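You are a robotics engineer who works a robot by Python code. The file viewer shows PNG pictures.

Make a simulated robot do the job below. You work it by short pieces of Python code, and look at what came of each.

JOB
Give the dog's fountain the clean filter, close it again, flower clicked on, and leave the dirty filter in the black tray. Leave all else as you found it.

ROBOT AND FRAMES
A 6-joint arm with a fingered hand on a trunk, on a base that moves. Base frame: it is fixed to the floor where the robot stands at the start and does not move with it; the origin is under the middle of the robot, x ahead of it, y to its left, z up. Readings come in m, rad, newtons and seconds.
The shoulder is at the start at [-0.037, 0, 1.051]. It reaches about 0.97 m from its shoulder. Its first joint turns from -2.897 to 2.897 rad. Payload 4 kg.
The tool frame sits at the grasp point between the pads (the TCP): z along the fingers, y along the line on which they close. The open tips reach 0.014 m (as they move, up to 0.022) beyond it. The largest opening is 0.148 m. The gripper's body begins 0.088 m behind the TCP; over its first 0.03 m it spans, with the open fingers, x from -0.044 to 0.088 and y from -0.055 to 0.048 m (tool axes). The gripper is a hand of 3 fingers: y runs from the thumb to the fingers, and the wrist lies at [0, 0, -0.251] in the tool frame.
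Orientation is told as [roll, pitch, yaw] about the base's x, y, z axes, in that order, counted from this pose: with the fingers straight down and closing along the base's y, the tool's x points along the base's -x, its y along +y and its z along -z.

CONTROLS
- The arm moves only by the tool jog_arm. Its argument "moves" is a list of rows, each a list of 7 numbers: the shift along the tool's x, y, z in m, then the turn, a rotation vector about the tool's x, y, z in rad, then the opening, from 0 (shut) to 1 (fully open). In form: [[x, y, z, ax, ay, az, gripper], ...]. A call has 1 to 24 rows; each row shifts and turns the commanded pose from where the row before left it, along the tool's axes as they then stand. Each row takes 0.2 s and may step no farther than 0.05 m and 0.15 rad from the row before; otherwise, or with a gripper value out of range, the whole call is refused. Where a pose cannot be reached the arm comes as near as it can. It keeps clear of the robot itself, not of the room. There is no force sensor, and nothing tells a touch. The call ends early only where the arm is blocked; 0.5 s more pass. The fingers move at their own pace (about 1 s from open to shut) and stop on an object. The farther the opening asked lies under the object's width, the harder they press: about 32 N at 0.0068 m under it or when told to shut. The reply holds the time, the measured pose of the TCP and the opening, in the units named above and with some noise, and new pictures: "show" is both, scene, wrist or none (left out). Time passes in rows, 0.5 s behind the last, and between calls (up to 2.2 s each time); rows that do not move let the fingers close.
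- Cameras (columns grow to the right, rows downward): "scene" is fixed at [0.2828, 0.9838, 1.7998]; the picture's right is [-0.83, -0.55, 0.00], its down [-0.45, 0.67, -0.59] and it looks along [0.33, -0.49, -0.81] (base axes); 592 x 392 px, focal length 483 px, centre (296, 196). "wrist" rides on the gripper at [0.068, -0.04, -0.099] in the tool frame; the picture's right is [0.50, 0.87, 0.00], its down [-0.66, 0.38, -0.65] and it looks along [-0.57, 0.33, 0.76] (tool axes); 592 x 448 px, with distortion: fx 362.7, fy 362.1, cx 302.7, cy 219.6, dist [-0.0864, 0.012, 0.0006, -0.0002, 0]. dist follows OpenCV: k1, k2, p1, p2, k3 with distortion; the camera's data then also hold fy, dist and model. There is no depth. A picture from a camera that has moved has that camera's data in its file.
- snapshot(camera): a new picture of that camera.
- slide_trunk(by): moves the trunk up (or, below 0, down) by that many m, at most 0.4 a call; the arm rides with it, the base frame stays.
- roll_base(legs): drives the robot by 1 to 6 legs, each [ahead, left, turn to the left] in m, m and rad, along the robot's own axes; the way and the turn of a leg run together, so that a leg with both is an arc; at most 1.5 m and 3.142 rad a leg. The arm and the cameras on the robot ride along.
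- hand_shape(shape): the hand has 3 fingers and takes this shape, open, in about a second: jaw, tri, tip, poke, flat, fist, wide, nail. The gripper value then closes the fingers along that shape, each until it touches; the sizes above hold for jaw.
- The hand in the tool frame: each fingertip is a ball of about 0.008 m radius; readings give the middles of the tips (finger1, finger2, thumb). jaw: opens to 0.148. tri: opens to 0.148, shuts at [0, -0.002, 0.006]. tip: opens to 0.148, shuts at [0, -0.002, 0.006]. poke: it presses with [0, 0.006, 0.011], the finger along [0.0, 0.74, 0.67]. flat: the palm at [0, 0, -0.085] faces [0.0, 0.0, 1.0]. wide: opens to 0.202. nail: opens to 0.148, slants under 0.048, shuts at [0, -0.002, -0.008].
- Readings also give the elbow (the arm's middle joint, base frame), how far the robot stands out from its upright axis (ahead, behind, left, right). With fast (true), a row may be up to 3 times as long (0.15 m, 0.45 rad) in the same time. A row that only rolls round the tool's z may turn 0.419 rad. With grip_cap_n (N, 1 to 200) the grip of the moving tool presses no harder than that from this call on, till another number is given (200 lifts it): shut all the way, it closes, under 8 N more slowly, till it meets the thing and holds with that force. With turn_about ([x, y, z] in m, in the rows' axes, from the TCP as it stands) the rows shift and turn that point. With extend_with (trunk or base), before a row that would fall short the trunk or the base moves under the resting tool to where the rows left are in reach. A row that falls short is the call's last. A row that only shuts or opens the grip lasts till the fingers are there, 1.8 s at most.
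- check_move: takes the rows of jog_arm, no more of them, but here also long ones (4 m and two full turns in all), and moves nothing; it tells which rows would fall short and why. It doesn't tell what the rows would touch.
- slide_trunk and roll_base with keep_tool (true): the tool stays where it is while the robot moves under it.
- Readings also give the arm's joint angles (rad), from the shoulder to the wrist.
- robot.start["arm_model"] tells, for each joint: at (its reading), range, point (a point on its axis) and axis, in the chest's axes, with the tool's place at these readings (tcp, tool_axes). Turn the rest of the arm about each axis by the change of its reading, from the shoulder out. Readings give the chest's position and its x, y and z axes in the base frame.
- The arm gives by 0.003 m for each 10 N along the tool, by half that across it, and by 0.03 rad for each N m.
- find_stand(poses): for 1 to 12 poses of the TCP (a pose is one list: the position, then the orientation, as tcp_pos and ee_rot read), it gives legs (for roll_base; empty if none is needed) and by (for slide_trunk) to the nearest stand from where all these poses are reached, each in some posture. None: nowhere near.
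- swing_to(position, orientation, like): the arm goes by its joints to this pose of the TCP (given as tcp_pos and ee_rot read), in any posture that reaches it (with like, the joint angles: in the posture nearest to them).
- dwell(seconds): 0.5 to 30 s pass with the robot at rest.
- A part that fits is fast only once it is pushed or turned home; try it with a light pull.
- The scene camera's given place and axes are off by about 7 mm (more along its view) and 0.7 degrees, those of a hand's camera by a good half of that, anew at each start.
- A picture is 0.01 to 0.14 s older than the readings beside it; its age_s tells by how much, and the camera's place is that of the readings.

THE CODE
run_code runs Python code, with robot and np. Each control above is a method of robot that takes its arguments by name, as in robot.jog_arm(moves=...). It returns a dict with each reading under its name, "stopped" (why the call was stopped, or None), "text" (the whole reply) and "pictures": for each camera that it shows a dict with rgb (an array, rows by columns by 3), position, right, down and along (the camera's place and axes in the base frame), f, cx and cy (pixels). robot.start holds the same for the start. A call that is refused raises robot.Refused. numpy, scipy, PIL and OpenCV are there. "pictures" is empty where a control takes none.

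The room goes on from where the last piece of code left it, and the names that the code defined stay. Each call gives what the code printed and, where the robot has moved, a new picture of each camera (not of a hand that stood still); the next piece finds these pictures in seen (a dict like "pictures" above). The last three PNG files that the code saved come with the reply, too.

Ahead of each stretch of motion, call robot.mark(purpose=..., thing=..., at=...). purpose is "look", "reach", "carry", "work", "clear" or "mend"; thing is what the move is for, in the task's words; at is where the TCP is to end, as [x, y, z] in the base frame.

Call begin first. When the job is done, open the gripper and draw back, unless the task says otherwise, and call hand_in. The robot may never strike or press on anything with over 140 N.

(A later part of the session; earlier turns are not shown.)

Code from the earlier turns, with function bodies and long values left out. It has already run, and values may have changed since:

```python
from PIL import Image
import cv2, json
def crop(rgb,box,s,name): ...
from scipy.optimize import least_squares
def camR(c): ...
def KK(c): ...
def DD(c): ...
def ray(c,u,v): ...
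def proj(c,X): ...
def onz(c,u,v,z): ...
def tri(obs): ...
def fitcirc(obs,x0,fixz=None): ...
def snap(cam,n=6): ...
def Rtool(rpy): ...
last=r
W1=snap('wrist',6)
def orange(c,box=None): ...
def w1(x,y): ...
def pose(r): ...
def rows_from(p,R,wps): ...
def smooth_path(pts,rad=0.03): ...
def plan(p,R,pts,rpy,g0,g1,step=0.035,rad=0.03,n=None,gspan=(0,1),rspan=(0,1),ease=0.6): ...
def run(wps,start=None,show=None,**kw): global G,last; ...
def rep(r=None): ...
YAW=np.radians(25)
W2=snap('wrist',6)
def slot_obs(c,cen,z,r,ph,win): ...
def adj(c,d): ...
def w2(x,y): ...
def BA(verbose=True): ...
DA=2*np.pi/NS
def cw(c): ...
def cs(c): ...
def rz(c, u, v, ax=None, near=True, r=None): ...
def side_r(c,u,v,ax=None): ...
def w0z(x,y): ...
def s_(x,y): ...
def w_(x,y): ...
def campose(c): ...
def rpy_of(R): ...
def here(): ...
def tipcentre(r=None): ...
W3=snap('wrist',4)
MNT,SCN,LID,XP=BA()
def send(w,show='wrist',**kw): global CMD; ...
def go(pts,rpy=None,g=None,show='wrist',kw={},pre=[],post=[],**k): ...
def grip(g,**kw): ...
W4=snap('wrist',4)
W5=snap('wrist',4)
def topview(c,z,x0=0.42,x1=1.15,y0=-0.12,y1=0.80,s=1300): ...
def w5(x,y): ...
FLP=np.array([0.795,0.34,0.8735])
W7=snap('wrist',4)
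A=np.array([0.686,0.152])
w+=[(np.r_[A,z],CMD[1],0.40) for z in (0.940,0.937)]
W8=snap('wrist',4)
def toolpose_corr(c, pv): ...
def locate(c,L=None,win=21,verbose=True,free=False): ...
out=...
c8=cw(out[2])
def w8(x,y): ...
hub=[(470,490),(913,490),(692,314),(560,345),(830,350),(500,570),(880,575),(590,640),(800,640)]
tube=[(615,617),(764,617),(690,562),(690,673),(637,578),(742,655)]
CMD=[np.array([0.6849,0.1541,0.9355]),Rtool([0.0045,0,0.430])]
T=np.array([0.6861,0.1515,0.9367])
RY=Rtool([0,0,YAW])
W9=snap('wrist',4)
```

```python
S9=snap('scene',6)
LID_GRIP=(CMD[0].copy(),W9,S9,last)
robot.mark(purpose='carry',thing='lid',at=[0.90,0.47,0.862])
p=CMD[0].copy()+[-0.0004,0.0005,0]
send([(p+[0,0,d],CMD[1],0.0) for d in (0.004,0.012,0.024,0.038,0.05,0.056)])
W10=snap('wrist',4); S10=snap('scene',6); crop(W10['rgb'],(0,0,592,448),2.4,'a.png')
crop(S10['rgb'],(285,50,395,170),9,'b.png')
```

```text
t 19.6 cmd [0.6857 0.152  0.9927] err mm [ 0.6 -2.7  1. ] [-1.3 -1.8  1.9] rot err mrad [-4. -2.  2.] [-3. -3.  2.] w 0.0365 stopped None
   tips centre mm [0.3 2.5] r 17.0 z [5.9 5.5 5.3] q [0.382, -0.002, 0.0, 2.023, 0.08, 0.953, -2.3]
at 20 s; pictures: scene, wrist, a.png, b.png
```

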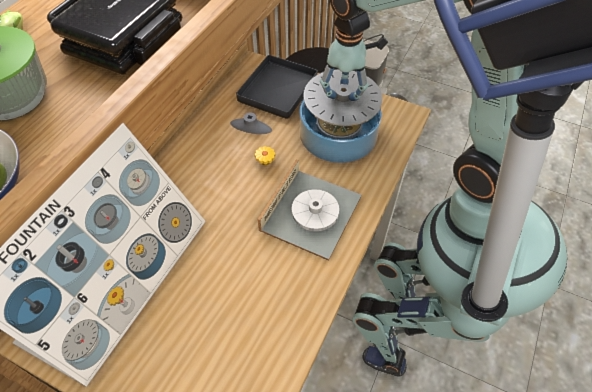

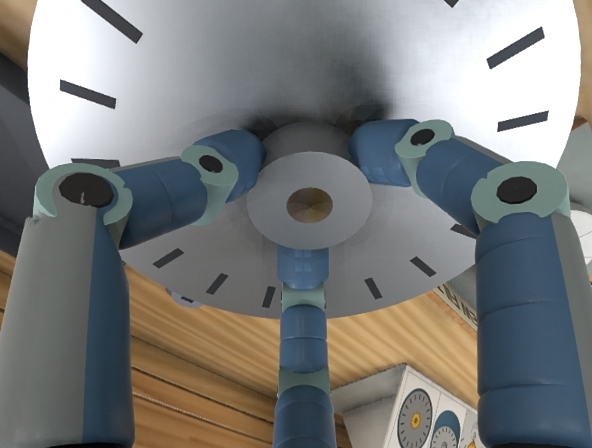

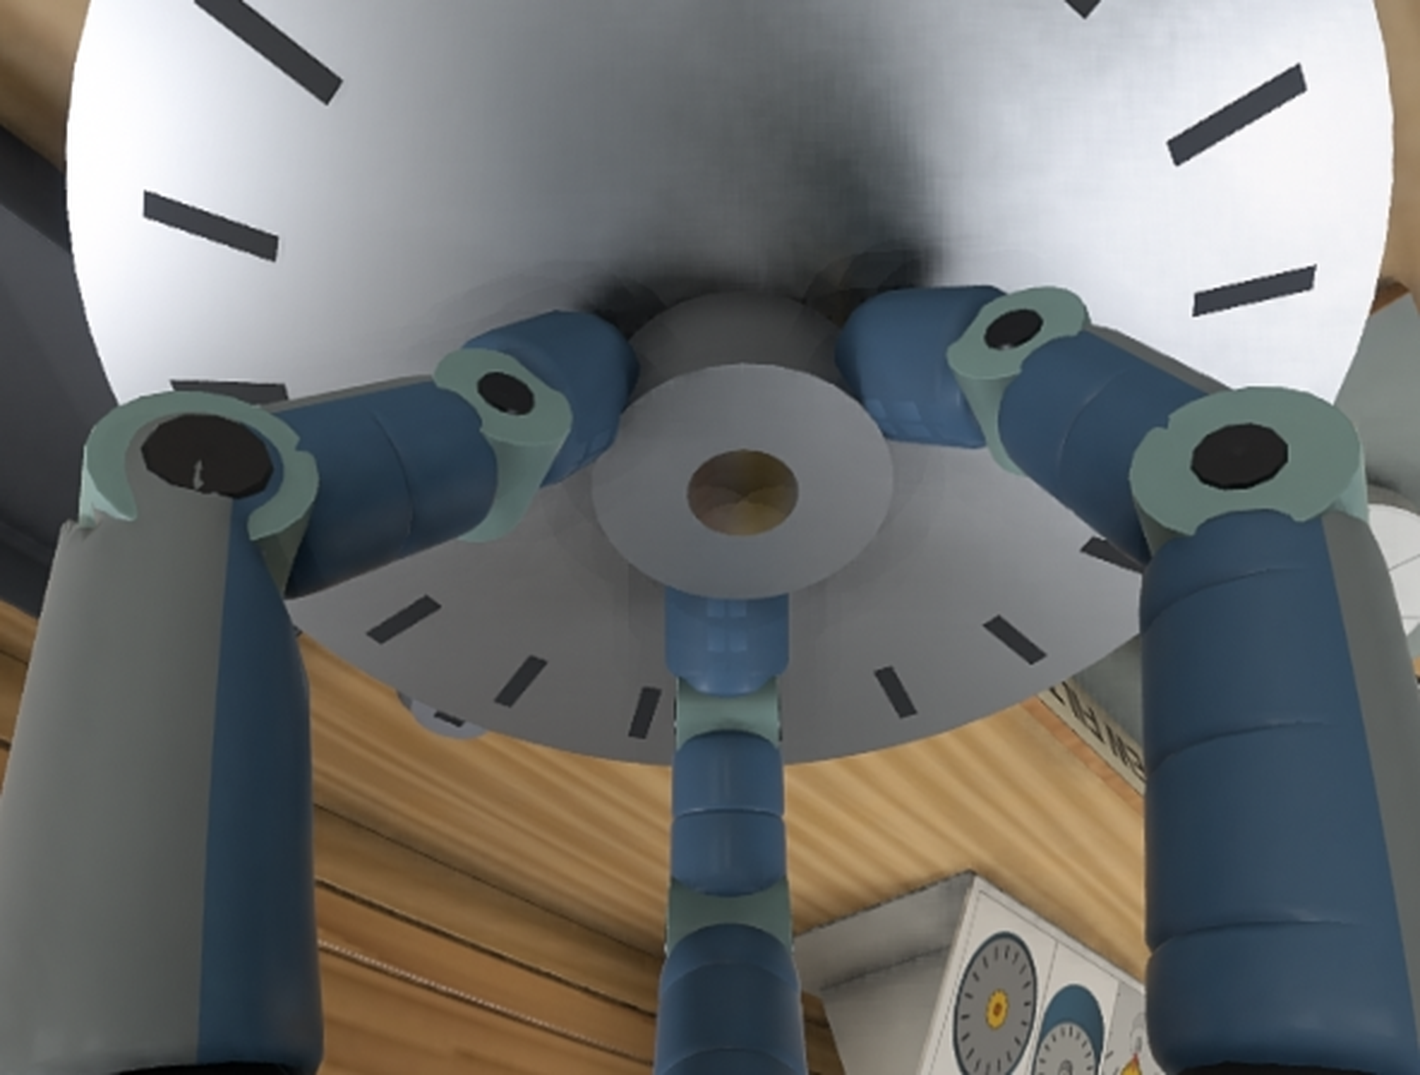

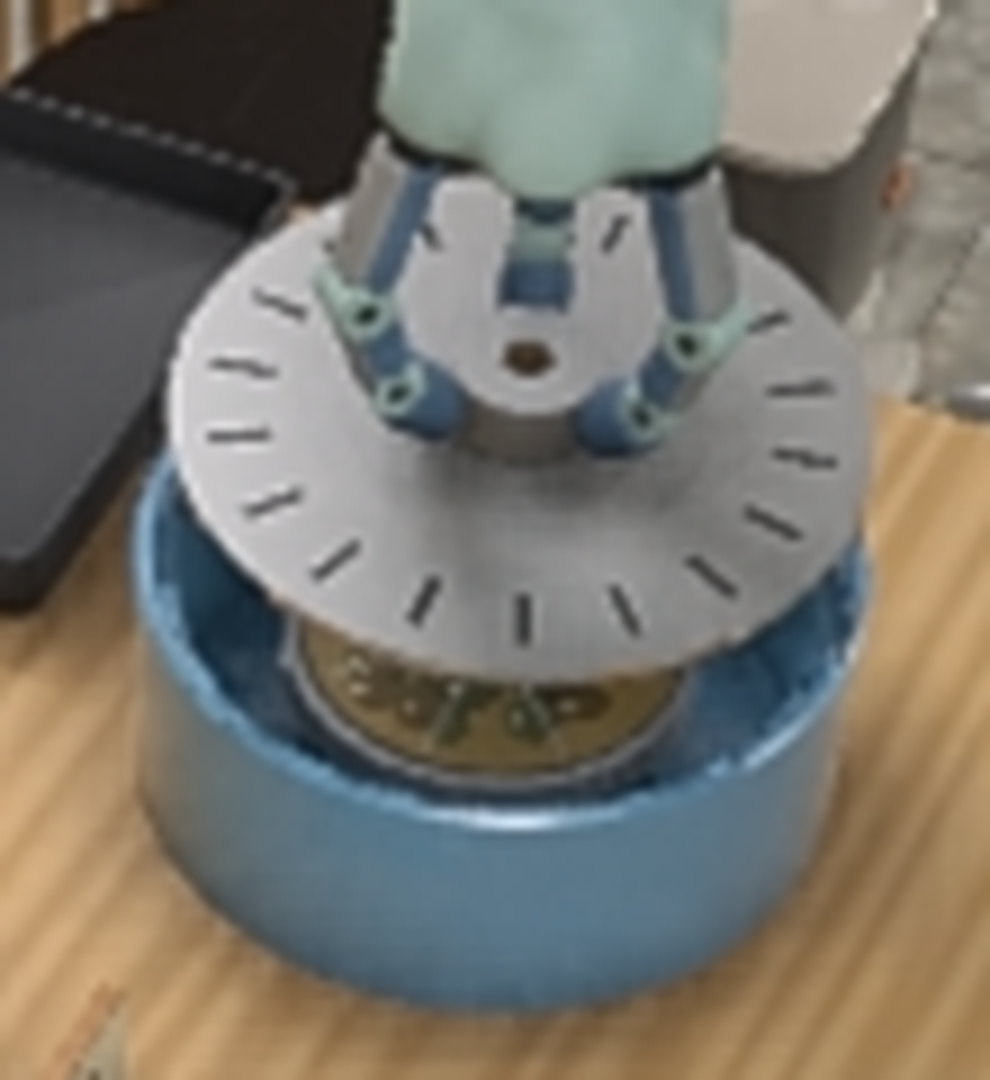

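```python
LID_UP=(CMD[0].copy(),W10,S10,last)
LP=np.array([0.90,0.465,0.8615])
robot.mark(purpose='carry',thing='lid',at=LP.tolist())
w=plan(*CMD,[[LP[0],LP[1],1.005],LP+[0,0,0.014]],CMD[1],0,0,rad=0.08,step=0.045)
w+=[(LP+[0,0,d],CMD[1],0.) for d in (0.007,0.002,0.0)]
send(w)
W11=snap('wrist',4); S11=snap('scene',6); crop(W11['rgb'],(0,0,592,448),2.4,'a.png')
crop(S11['rgb'],(285,60,395,170),9,'b.png');crop(S11['rgb'],(150,90,290,220),7,'c.png')
```

```text
t 23.6 cmd [0.9    0.465  0.8615] err mm [ 0.1 -0.7  1.3] [ 0.7 -0.3  0.4] rot err mrad [-3.  1.  2.] [-3. -2.  2.] w 0.0364 stopped None
   tips centre mm [0.1 3. ] r 16.6 z [4.5 5.5 4. ] q [-0.234, 0.775, 0.0, 1.1, -0.049, 1.093, -1.623]
at 24 s; pictures: scene, wrist, a.png, b.png, c.png
```

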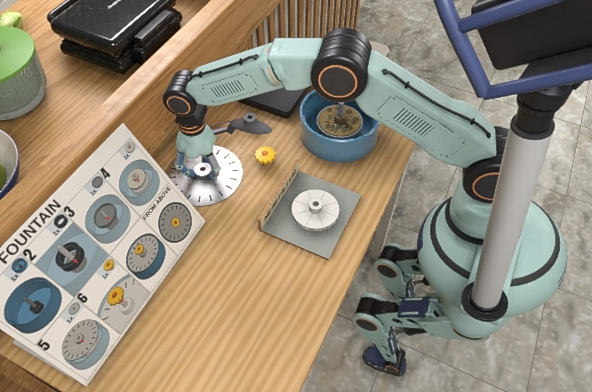

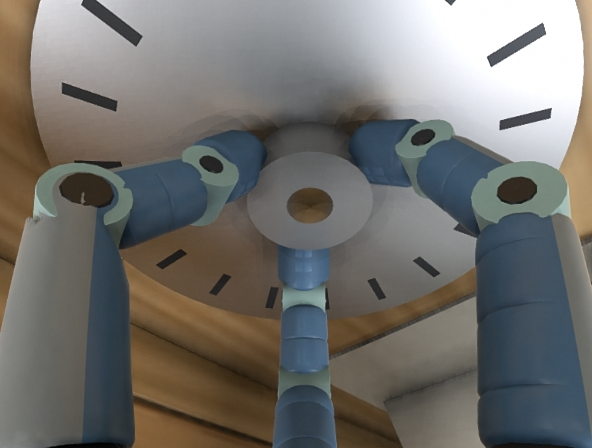

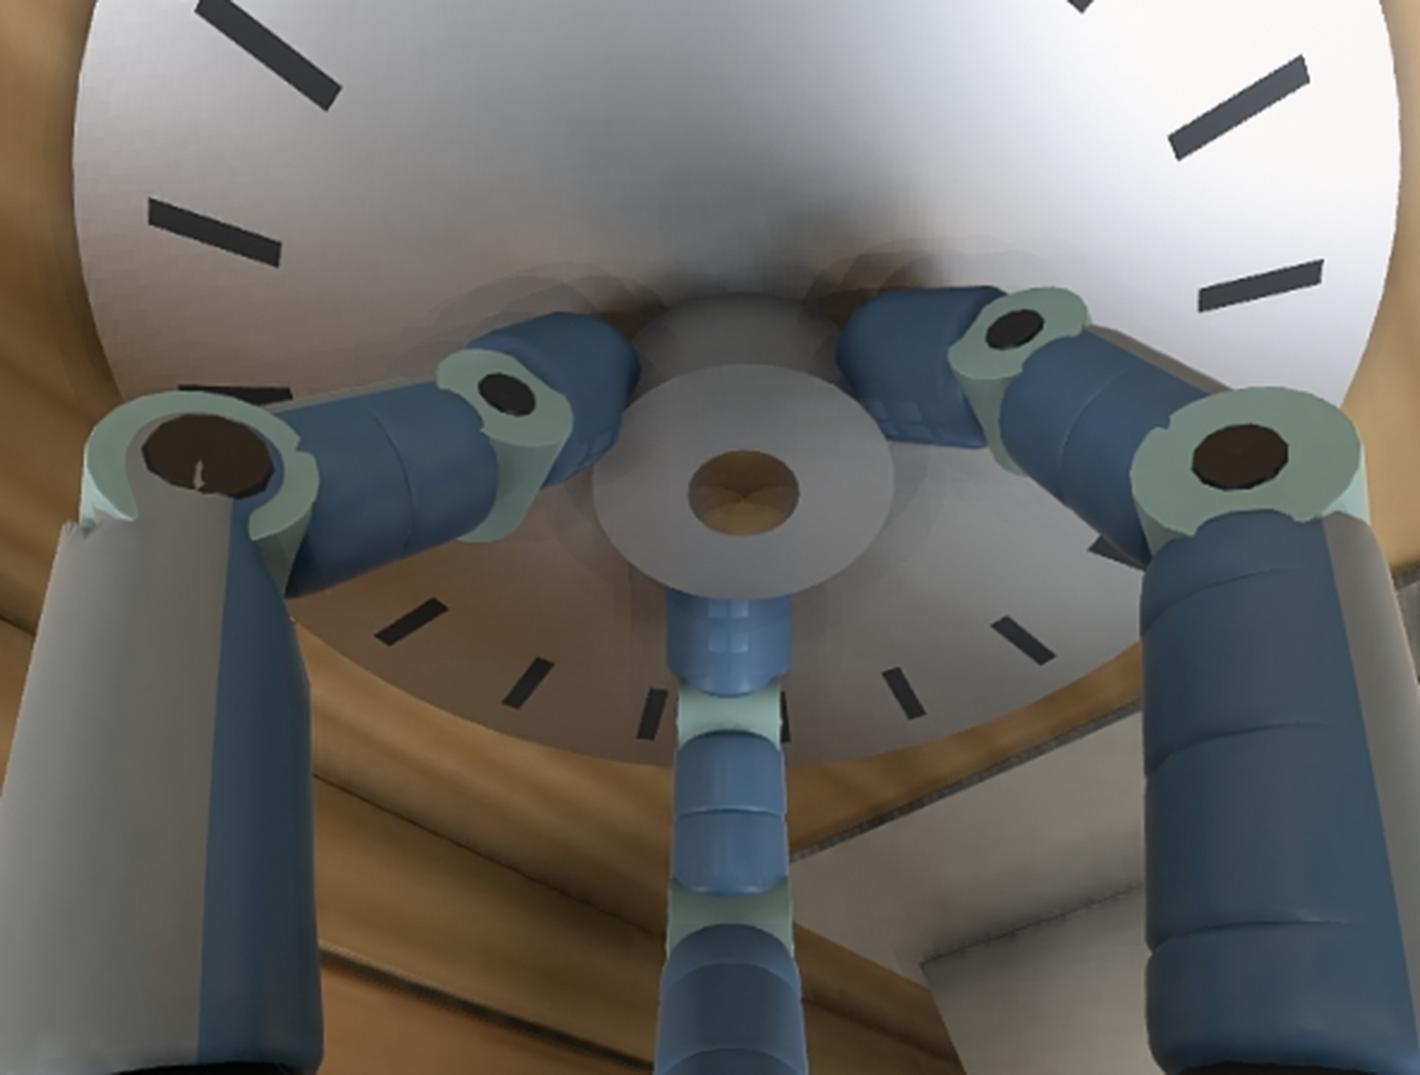

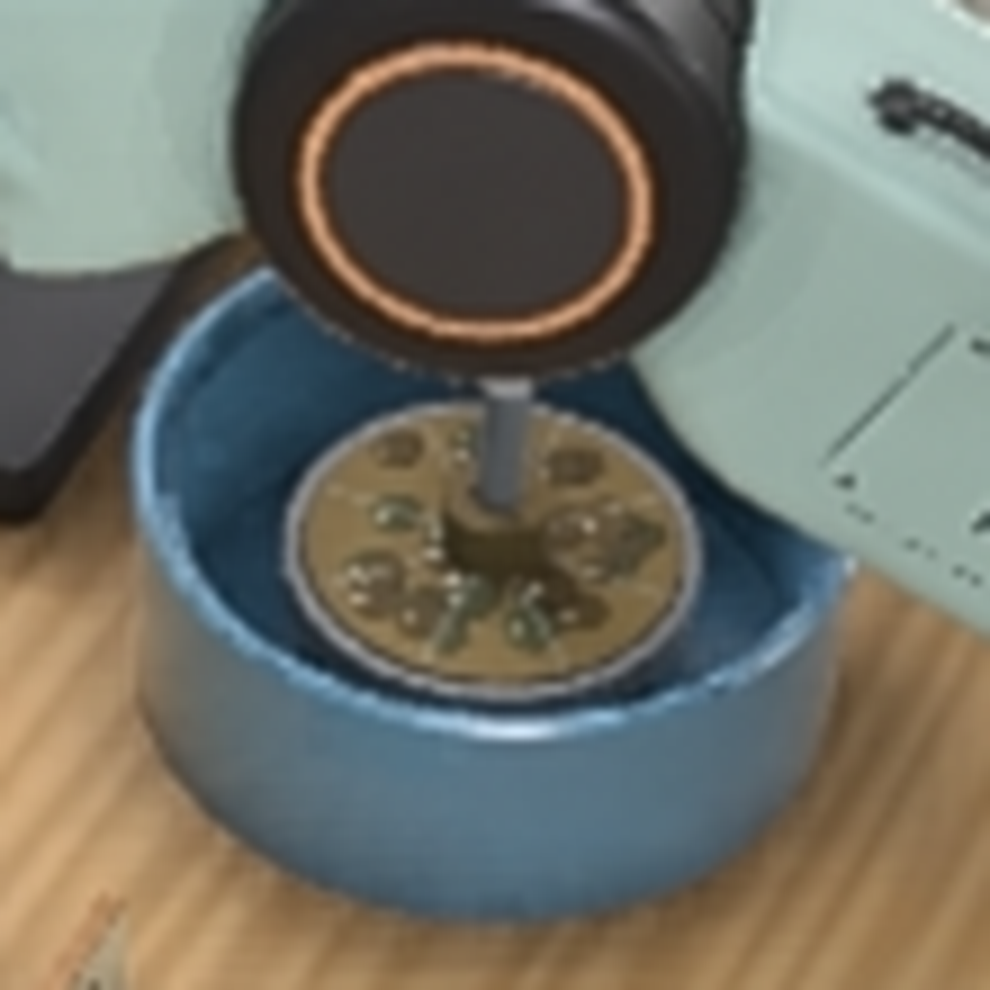

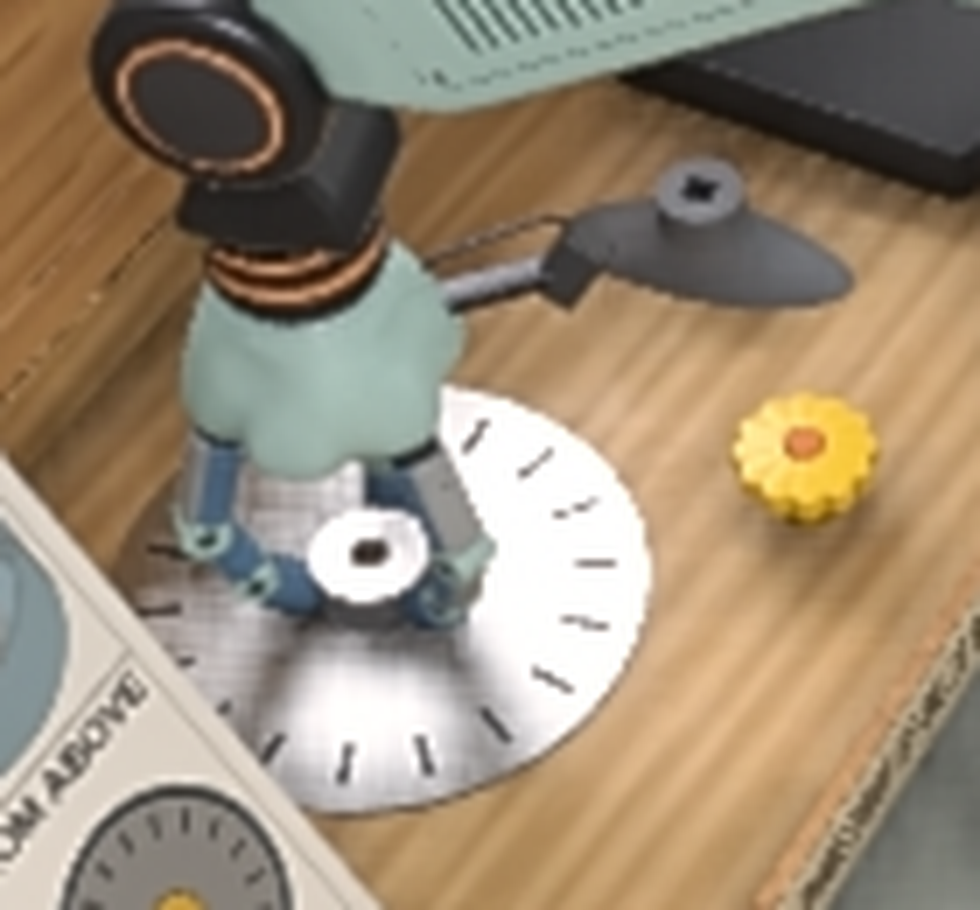

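```python
def axis_z(c,u,v,ax):
    o,d=ray(c,u,v); t=((np.array(ax)-o[:2])@d[:2])/(d[:2]@d[:2]); X=o+t*d; return X
cS=cs(S11)
def s11(x,y): return (285+(x+.5)/9-.5,60+(y+.5)/9-.5)
print('hub top',axis_z(cS,*s11(497,497),LID[:2]),'disc',axis_z(cS,*s11(492,548),LID[:2]))
for z in (0.89,0.895,0.9): print(fitcirc([(cS,*s11(*p)) for p in [(283,545),(702,552),(492,398),(492,700),(340,443),(640,655),(345,655),(645,450)]],[.686,.152,.89,.06],z))
robot.mark(purpose='clear',thing='lid',at=[0.90,0.465,0.90])
send([(CMD[0],CMD[1],0.30),(CMD[0],CMD[1],0.40)])
W12=snap('wrist',4); crop(W12['rgb'],(0,0,592,448),2.4,'a.png')
LID_REST=(CMD[0].copy(),W12)
```

```text
hub top [0.6857 0.1518 0.9108] disc [0.6856 0.1517 0.8902]
(array([0.6866, 0.1505, 0.89  , 0.0618]), np.float64(0.001636962370522875))
(array([0.6844, 0.155 , 0.895 , 0.0615]), np.float64(0.0016280197960382853))
(array([0.6821, 0.1596, 0.9   , 0.0611]), np.float64(0.0016190766829605463))
t 25.0 cmd [0.9    0.465  0.8615] err mm [ 1.8 -1.6  0. ] [ 1.  -1.2 -0.5] rot err mrad [-4. -2.  2.] [-2. -3.  3.] w 0.0583 stopped None
   tips centre mm [ 0.3 -0. ] r 28.8 z [6.1 4.8 6.1] q [-0.236, 0.775, 0.0, 1.103, -0.051, 1.087, -1.621]
at 25 s; pictures: scene, wrist, a.png
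```

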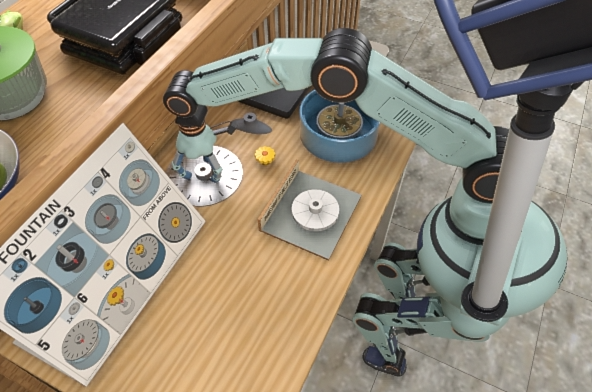

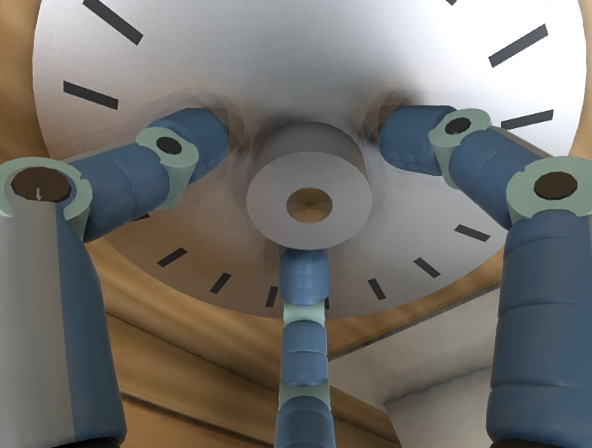

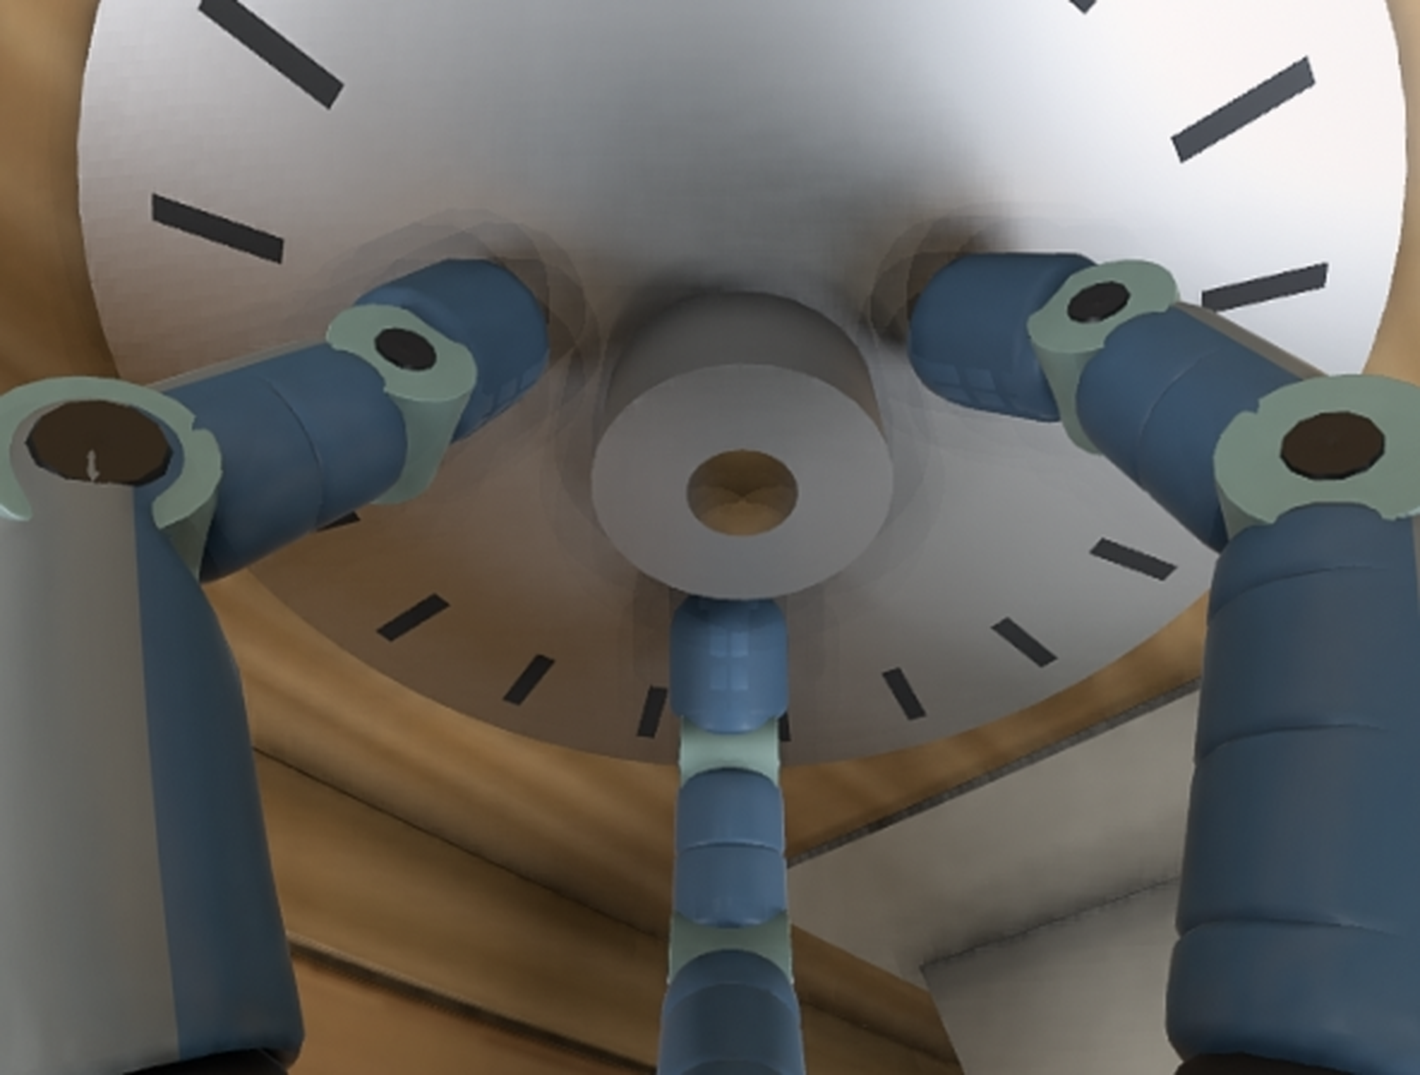

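```python
robot.mark(purpose='reach',thing='dirty filter',at=[0.686,0.152,0.909])
A=np.array([0.6858,0.1525])
w=plan(*CMD,[[LP[0],LP[1],1.01],[*A,1.01],[*A,0.975]],CMD[1],0.40,0.34,rad=[0.08,0.03],step=0.048,gspan=(.4,.9))
send(w)
W13=snap('wrist',4); S13=snap('scene',6); crop(W13['rgb'],(0,0,592,448),2.5,'a.png')
```

```text
t 28.4 cmd [0.6858 0.1525 0.975 ] err mm [ 2.9 -2.5  2.3] [ 3.8 -3.4  2.6] rot err mrad [-2. -1.  2.] [-1. -5.  2.] w 0.05 stopped None
   tips centre mm [-0.   0.5] r 25.7 z [6.3 6.3 6.3] q [0.377, 0.028, 0.0, 2.039, 0.084, 0.906, -2.3]
at 28 s; pictures: scene, wrist, a.png
```

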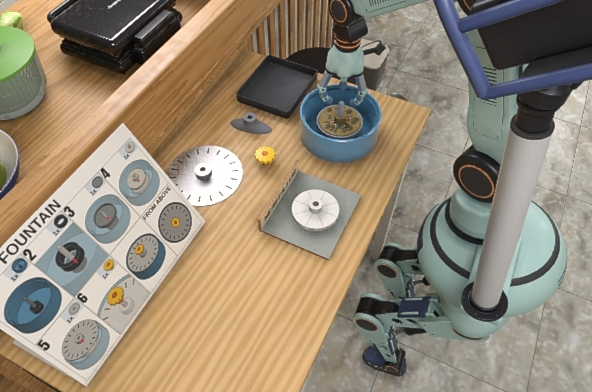

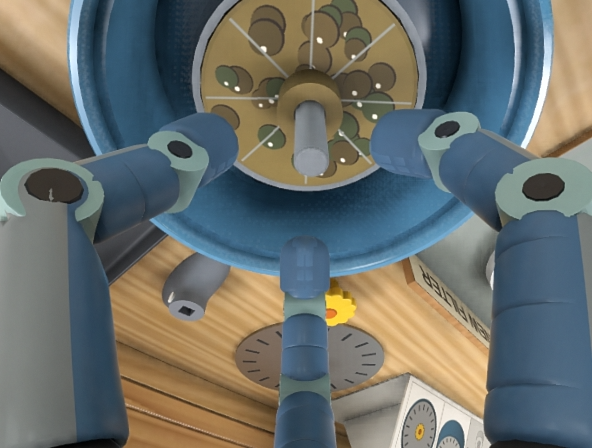

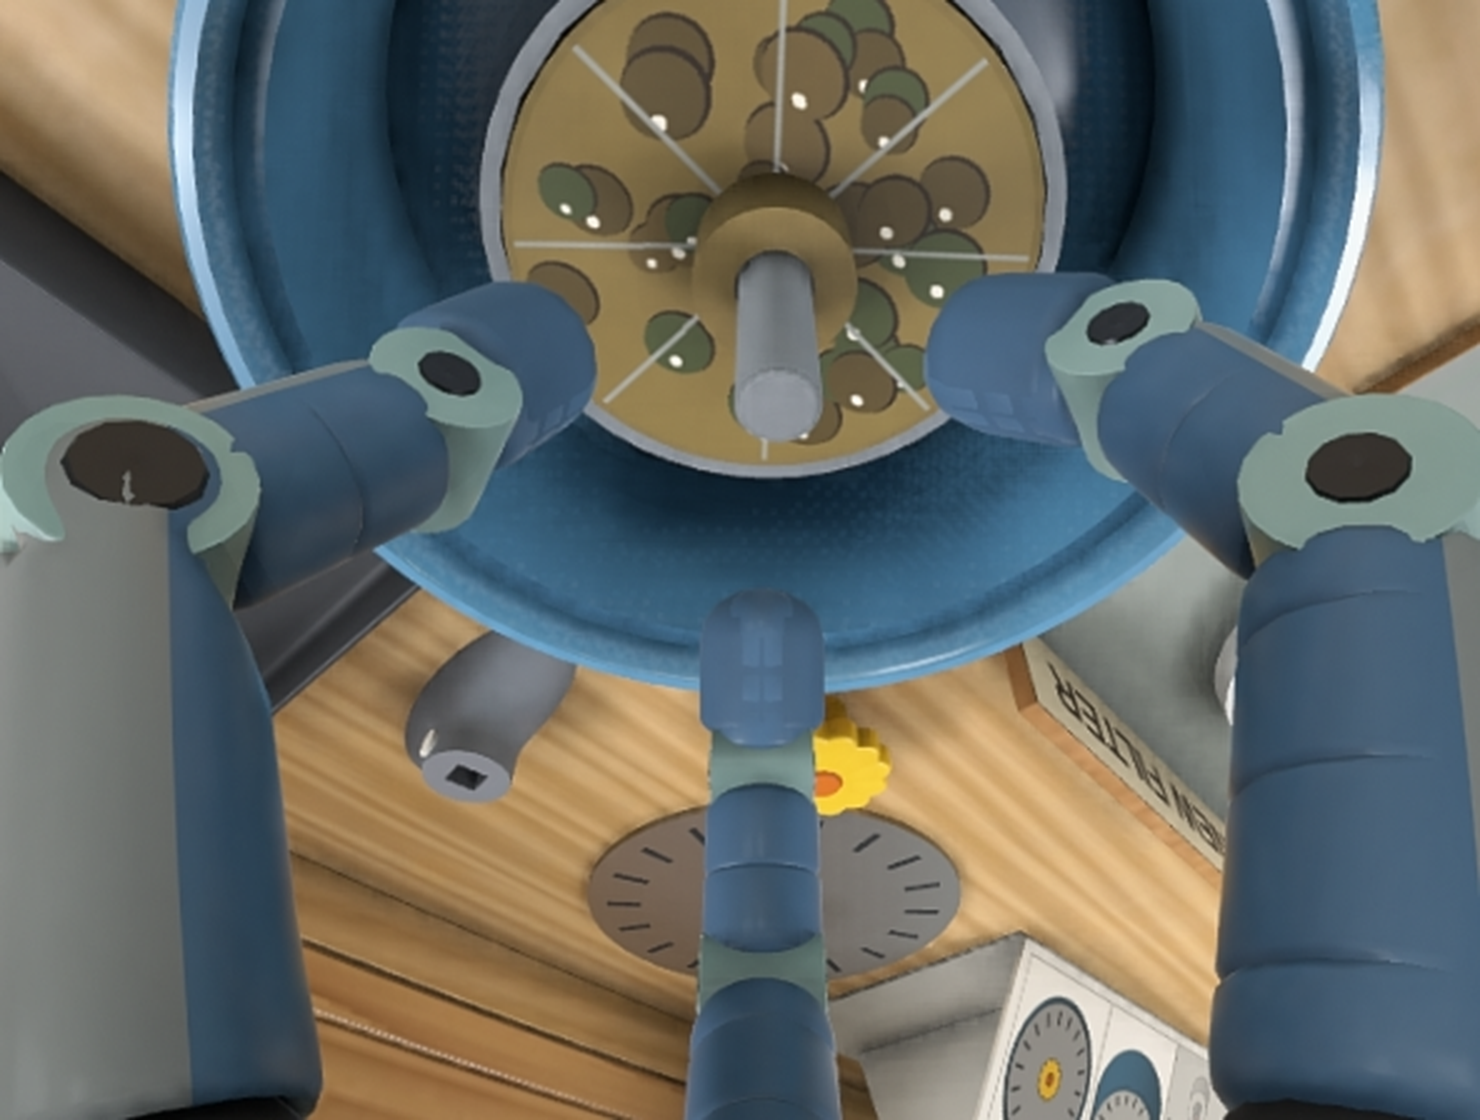

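```python
from scipy.ndimage import map_coordinates
def circ(cx,cy,z,r,th): return np.stack([cx+r*np.cos(th),cy+r*np.sin(th),z+0*th],1)
def edge_pts(c,feat,cx,cy,z,r,span=7,thr=15,inside_hi=True,n=360,cond=None):
    th=np.linspace(0,2*np.pi,n,endpoint=False); X=circ(cx,cy,z,r,th)
    Y=(X-c['position'])@camR(c); ok=(Y[:,2]>0.02)&(np.hypot(Y[:,0],Y[:,1])/Y[:,2]<1.1)
    p=proj(c,X); t=proj(c,circ(cx,cy,z,r,th+0.002))-p; t/=np.linalg.norm(t,axis=1)[:,None]
    nn=np.stack([t[:,1],-t[:,0]],1); q=proj(c,circ(cx,cy,z,r*1.01,th))-p; nn*=np.sign((nn*q).sum(1))[:,None]
    s=np.arange(-span,span+.01,0.25); out=[]; H_,W_=feat.shape
    for i in np.nonzero(ok)[0]:
        L=p[i]+s[:,None]*nn[i]
        if L.min()<1 or L[:,0].max()>W_-2 or L[:,1].max()>H_-2: continue
        v=map_coordinates(feat,[L[:,1],L[:,0]],order=1)
        g=(v[:-8]-v[8:])*(1 if inside_hi else -1); k=np.argmax(g)
        if g[k]<thr or k<4 or k>len(g)-5: continue
        a,b=v[max(k-2,0)],v[min(k+10,len(v)-1)]
        if cond is not None and not cond(a,b,L[k+4]): continue
        d=np.abs(np.diff(v[max(k-2,0):k+11])); ss=(s[max(k-2,0):k+11][:-1]+.125)
        out.append(p[i]+nn[i]*(d*ss).sum()/d.sum())
    return np.array(out)
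def blue(c):
    im=c['rgb'].astype(float); return im[...,2]-im[...,0]
def rim_pts(c,span=9): return edge_pts(c,blue(c),LID[0],LID[1],0.925,0.105,span=span,thr=18,cond=lambda a,b,p:a>20 and b<14)
def radial(c,pts,cx,cy,z):
    u=cv2.undistortPoints(np.array(pts,float)[:,None],KK(c),DD(c))[:,0]; d=np.c_[u,np.ones(len(u))]@camR(c).T
    X=c['position']+d*((z-c['position'][2])/d[:,2])[:,None]; return np.hypot(X[:,0]-cx,X[:,1]-cy)
CAL={}
for n,c in dict(W1=W1,W2=W2,W3=W3,W4=W4,W8=W8).items():
    cc=cw(locate(c,win=15 if n in('W1','W2') else 21,verbose=False)[2]); CAL[n]=(cc,rim_pts(cc))
    pts=CAL[n][1]
    r=least_squares(lambda x:(radial(cc,pts,x[0],x[1],0.925)-x[2])/0.0002,[.686,.152,.105],loss='cauchy',x_scale=.001)
    print(n,len(pts),r.x,np.median(np.abs(r.fun))*.2)
r=least_squares(lambda x:np.concatenate([(radial(cc,pts,x[0],x[1],x[3])-x[2])/0.0002 for cc,pts in CAL.values()]),[.686,.152,.105,.925],loss='cauchy',x_scale=.001)
RIM=r.x; print('rim',RIM,np.median(np.abs(r.fun))*.2, LID)
def locate_rim(c,show=None,sp=0.002,sr=0.002,extra=None):
    d=np.zeros(6)
    for span in (12,6):
        pts=rim_pts(cw(adj(c,d)),span)
        def res(d):
            cc=cw(adj(c,d)); e=(radial(cc,pts,RIM[0],RIM[1],RIM[3])-RIM[2])/0.0004
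            e=np.sign(e)*np.sqrt(np.log1p(e*e))
            ex=[] if extra is None else np.ravel([(proj(cc,X)[0]-uv)/s for X,uv,s in extra])
            return np.r_[e,ex,d[:3]/sp,d[3:]/sr]
        r=least_squares(res,d,x_scale=.001); d=r.x
    p,R=toolpose_corr(c,d)
    print('rim pts',len(pts),'med mm',round(np.median(np.abs(r.fun[:len(pts)]))*.4,2),'d',d,'\n  tool',p,rpy_of(R))
    if show:
        im=cv2.resize(c['rgb'],None,fx=2.5,fy=2.5,interpolation=cv2.INTER_CUBIC)
        for q in pts: cv2.circle(im,tuple(((q+.5)*2.5).astype(int)),1,(255,0,0),-1)
        Image.fromarray(im).save(show)
    return p,R,adj(c,d)
def z25(x,y): return ((x+.5)/2.5-.5,(y+.5)/2.5-.5)
o13=locate_rim(W13,'a.png',extra=[(XP['ov'],z25(466,776),0.5)])
c=cw(o13[2])
print('tube top',axis_z(c,*z25(778,405),LID[:2]),'r',side_r(c,*z25(735,400),LID[:2]),side_r(c,*z25(822,400),LID[:2]))
print('hub r',side_r(c,*z25(693,280),LID[:2]),side_r(c,*z25(857,280),LID[:2]),'top',rz(c,*z25(776,207),LID[:2],r=.0158),'bot',rz(c,*z25(776,172),LID[:2],r=.0158))
print(fitcirc([(c,*z25(*p)) for p in [(500,200),(1047,200),(770,463),(560,30),(985,30),(620,425),(920,425)]],[.686,.152,.89,.056],0.891))
```

```text
W1 190 [0.6859 0.1516 0.106 ] 0.10509049304596037
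W2 163 [0.6858 0.1516 0.106 ] 0.10319604790288983
W3 145 [0.686  0.1519 0.1059] 0.10950214040097994
W4 145 [0.6859 0.1519 0.1059] 0.09575814024601059
W8 100 [0.6867 0.1527 0.1058] 0.0841475346569226
rim [0.6857 0.1514 0.1053 0.926 ] 0.15460541000360262 [0.6859 0.1518 0.9192 0.0793 0.3218]
rim pts 138 med mm 0.1 d [ 0.0015  0.0006  0.0005  0.0008 -0.0001  0.0002] 
  tool [0.6888 0.1506 0.9776] [-0.0028 -0.0033  0.4378]
tube top [0.6859 0.1519 0.9543] r 0.006721425264536389 -0.006956255655887884
hub r 0.015610227176298088 -0.01579378796464984 top 0.9119816776377649 bot 0.8927945444968672
(array([0.6862, 0.1521, 0.891 , 0.0575]), np.float64(0.0008136326032542121))
at 28 s; pictures: a.png
```

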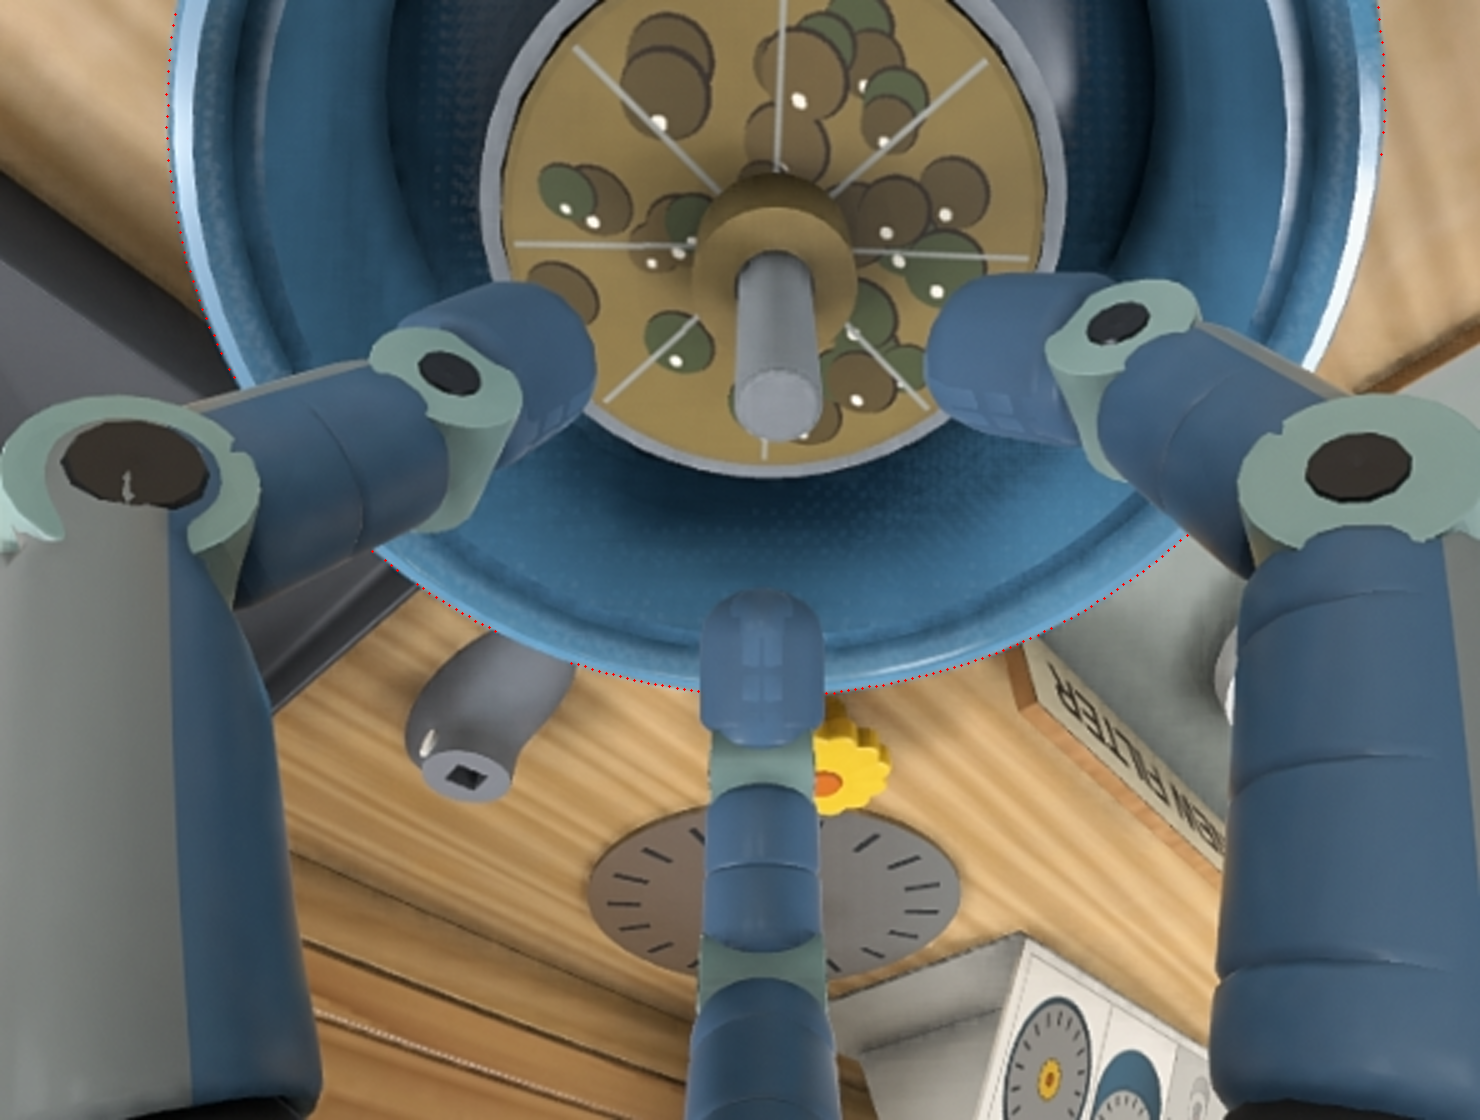

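```python
def in_tool(c,uv,zt):
    # point seen at uv, on the plane z=zt of the tool, in tool axes
    p,R=campose(c); o,d=ray(cw(c),*uv); o=R.T@(o-p); d=R.T@d; return o+d*(zt-o[2])/d[2]
print('lid hole in tool',in_tool(W10,(309.1,204.8),-0.003),'flower',in_tool(W5,(307,202.2),-0.0014))
CMD=[np.array([0.6888,0.1503,0.9776]),Rtool([-0.002,-0.003,0.438])]
go([[0.6871,0.1508,0.9098]],[0,0,YAW],0.32,n=4)
W14=snap('wrist',4); o14=locate_rim(W14,'a.png')
```

```text
lid hole in tool [ 0.0012  0.0017 -0.003 ] flower [ 0.0007  0.0012 -0.0014]
t 29.6 cmd [0.6871 0.1508 0.9098] err mm [-1.4  0.8 -1.5] [-0.7  0.9 -1.3] rot err mrad [-4. -2.  2.] [-3. -2.  2.] w 0.0482 stopped None
   tips centre mm [-0.1 -0.4] r 23.2 z [6.2 5.  5.4] q [0.363, 0.138, 0.0, 2.126, 0.094, 0.71, -2.306]
rim pts 88 med mm 0.11 d [ 0.0004 -0.0001 -0.0004  0.0001  0.0002  0.0001] 
  tool [0.6859 0.1517 0.9087] [-0.0036 -0.0006  0.4386]
at 30 s; pictures: scene, wrist, a.png
```

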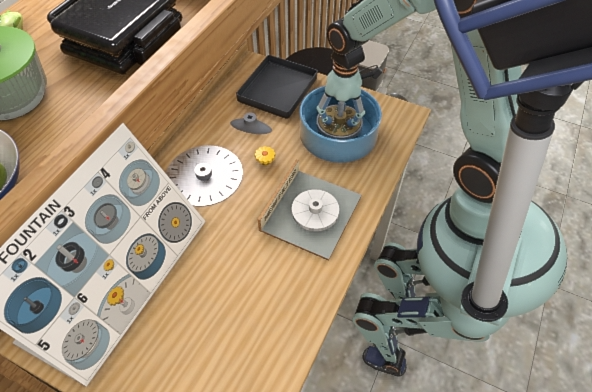

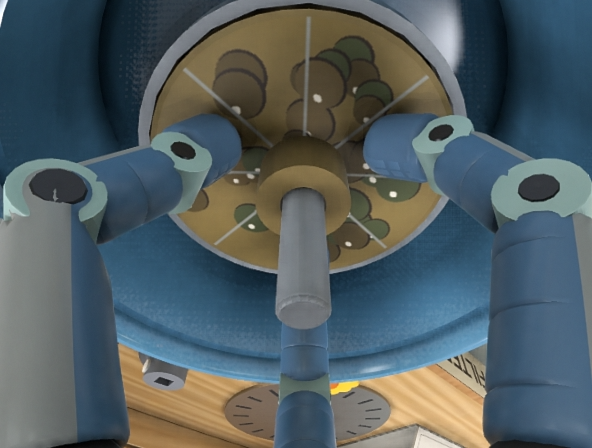

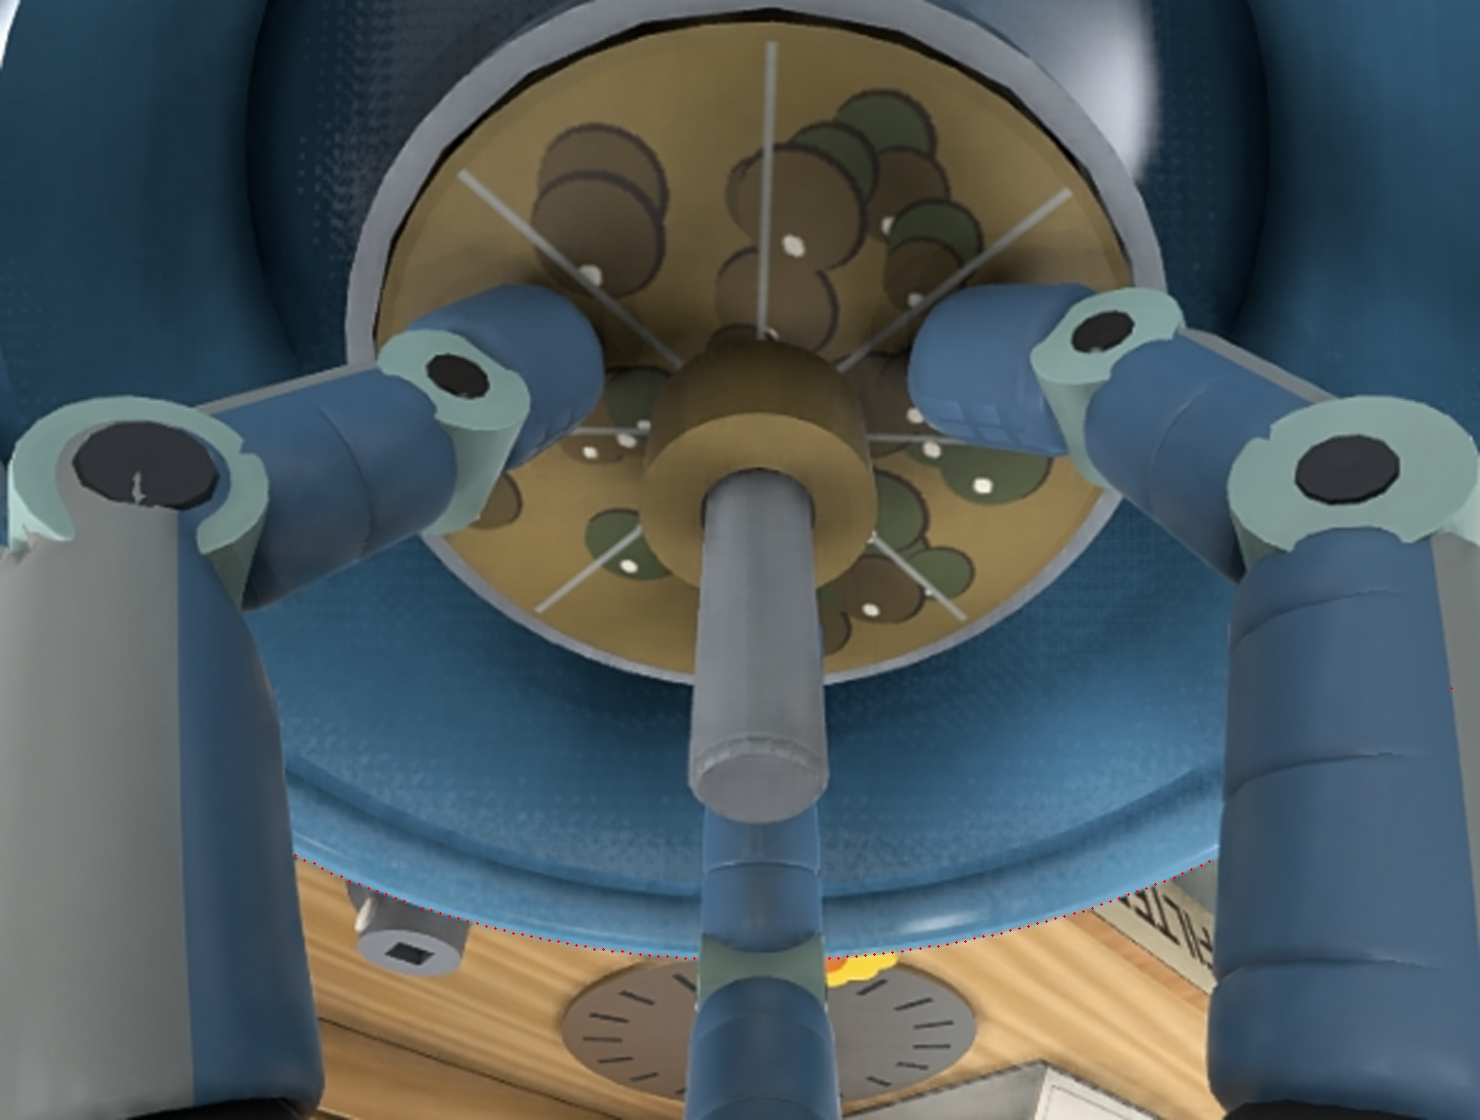

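```python
CMD=[np.array([0.6861,0.1516,0.9087]),RY]
T=np.array([0.6868,0.1510,0.9093])
send([(T,RY,0.28),(T,RY,0.0)],grip_cap_n=20)
W15=snap('wrist',4); o15=locate_rim(W15); crop(W15['rgb'],(100,0,500,340),3,'a.png')
c_,r_,_=tipcentre()
if 0.009<r_<0.017:
    robot.mark(purpose='carry',thing='dirty filter',at=[0.92,0.105,0.875])
    p=CMD[0].copy()
    send([(p+[0,0,d],RY,0.0) for d in (0.004,0.014,0.03,0.05,0.068,0.082,0.088)])
    W16=snap('wrist',4); S16=snap('scene',6); o16=locate_rim(W16,'b.png'); crop(S16['rgb'],(285,50,395,170),8,'c.png')
```

```text
t 31.1 cmd [0.6868 0.151  0.9093] err mm [-0.2 -0.4 -1.6] [-0.2  0.  -0.3] rot err mrad [-4. -2.  2.] [-5. -3.  3.] w 0.0272 stopped None
   tips centre mm [-0.6  0.7] r 12.4 z [4.4 5.2 4.6] q [0.365, 0.138, 0.0, 2.124, 0.094, 0.71, -2.307]
rim pts 74 med mm 0.1 d [ 0.0002 -0.     -0.0001 -0.0002  0.0001  0.0001] 
  tool [0.6864 0.1511 0.9091] [-0.0054 -0.0008  0.439 ]
t 33.0 cmd [0.6868 0.151  0.9973] err mm [-1.8 -0.1 -0.5] [-2.6  0.2  0.6] rot err mrad [-4. -2.  2.] [-2. -4.  2.] w 0.0275 stopped None
   tips centre mm [-0.6  0.6] r 12.3 z [5.2 4.9 4.6] q [0.38, -0.01, 0.0, 2.025, 0.079, 0.958, -2.297]
rim pts 71 med mm 0.06 d [-0.0003 -0.0002  0.0008 -0.0002  0.0003  0.0003] 
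  tool [0.6846 0.1514 0.9972] [-0.0026 -0.0028  0.4384]
at 33 s; pictures: scene, wrist, a.png, b.png, c.png
```

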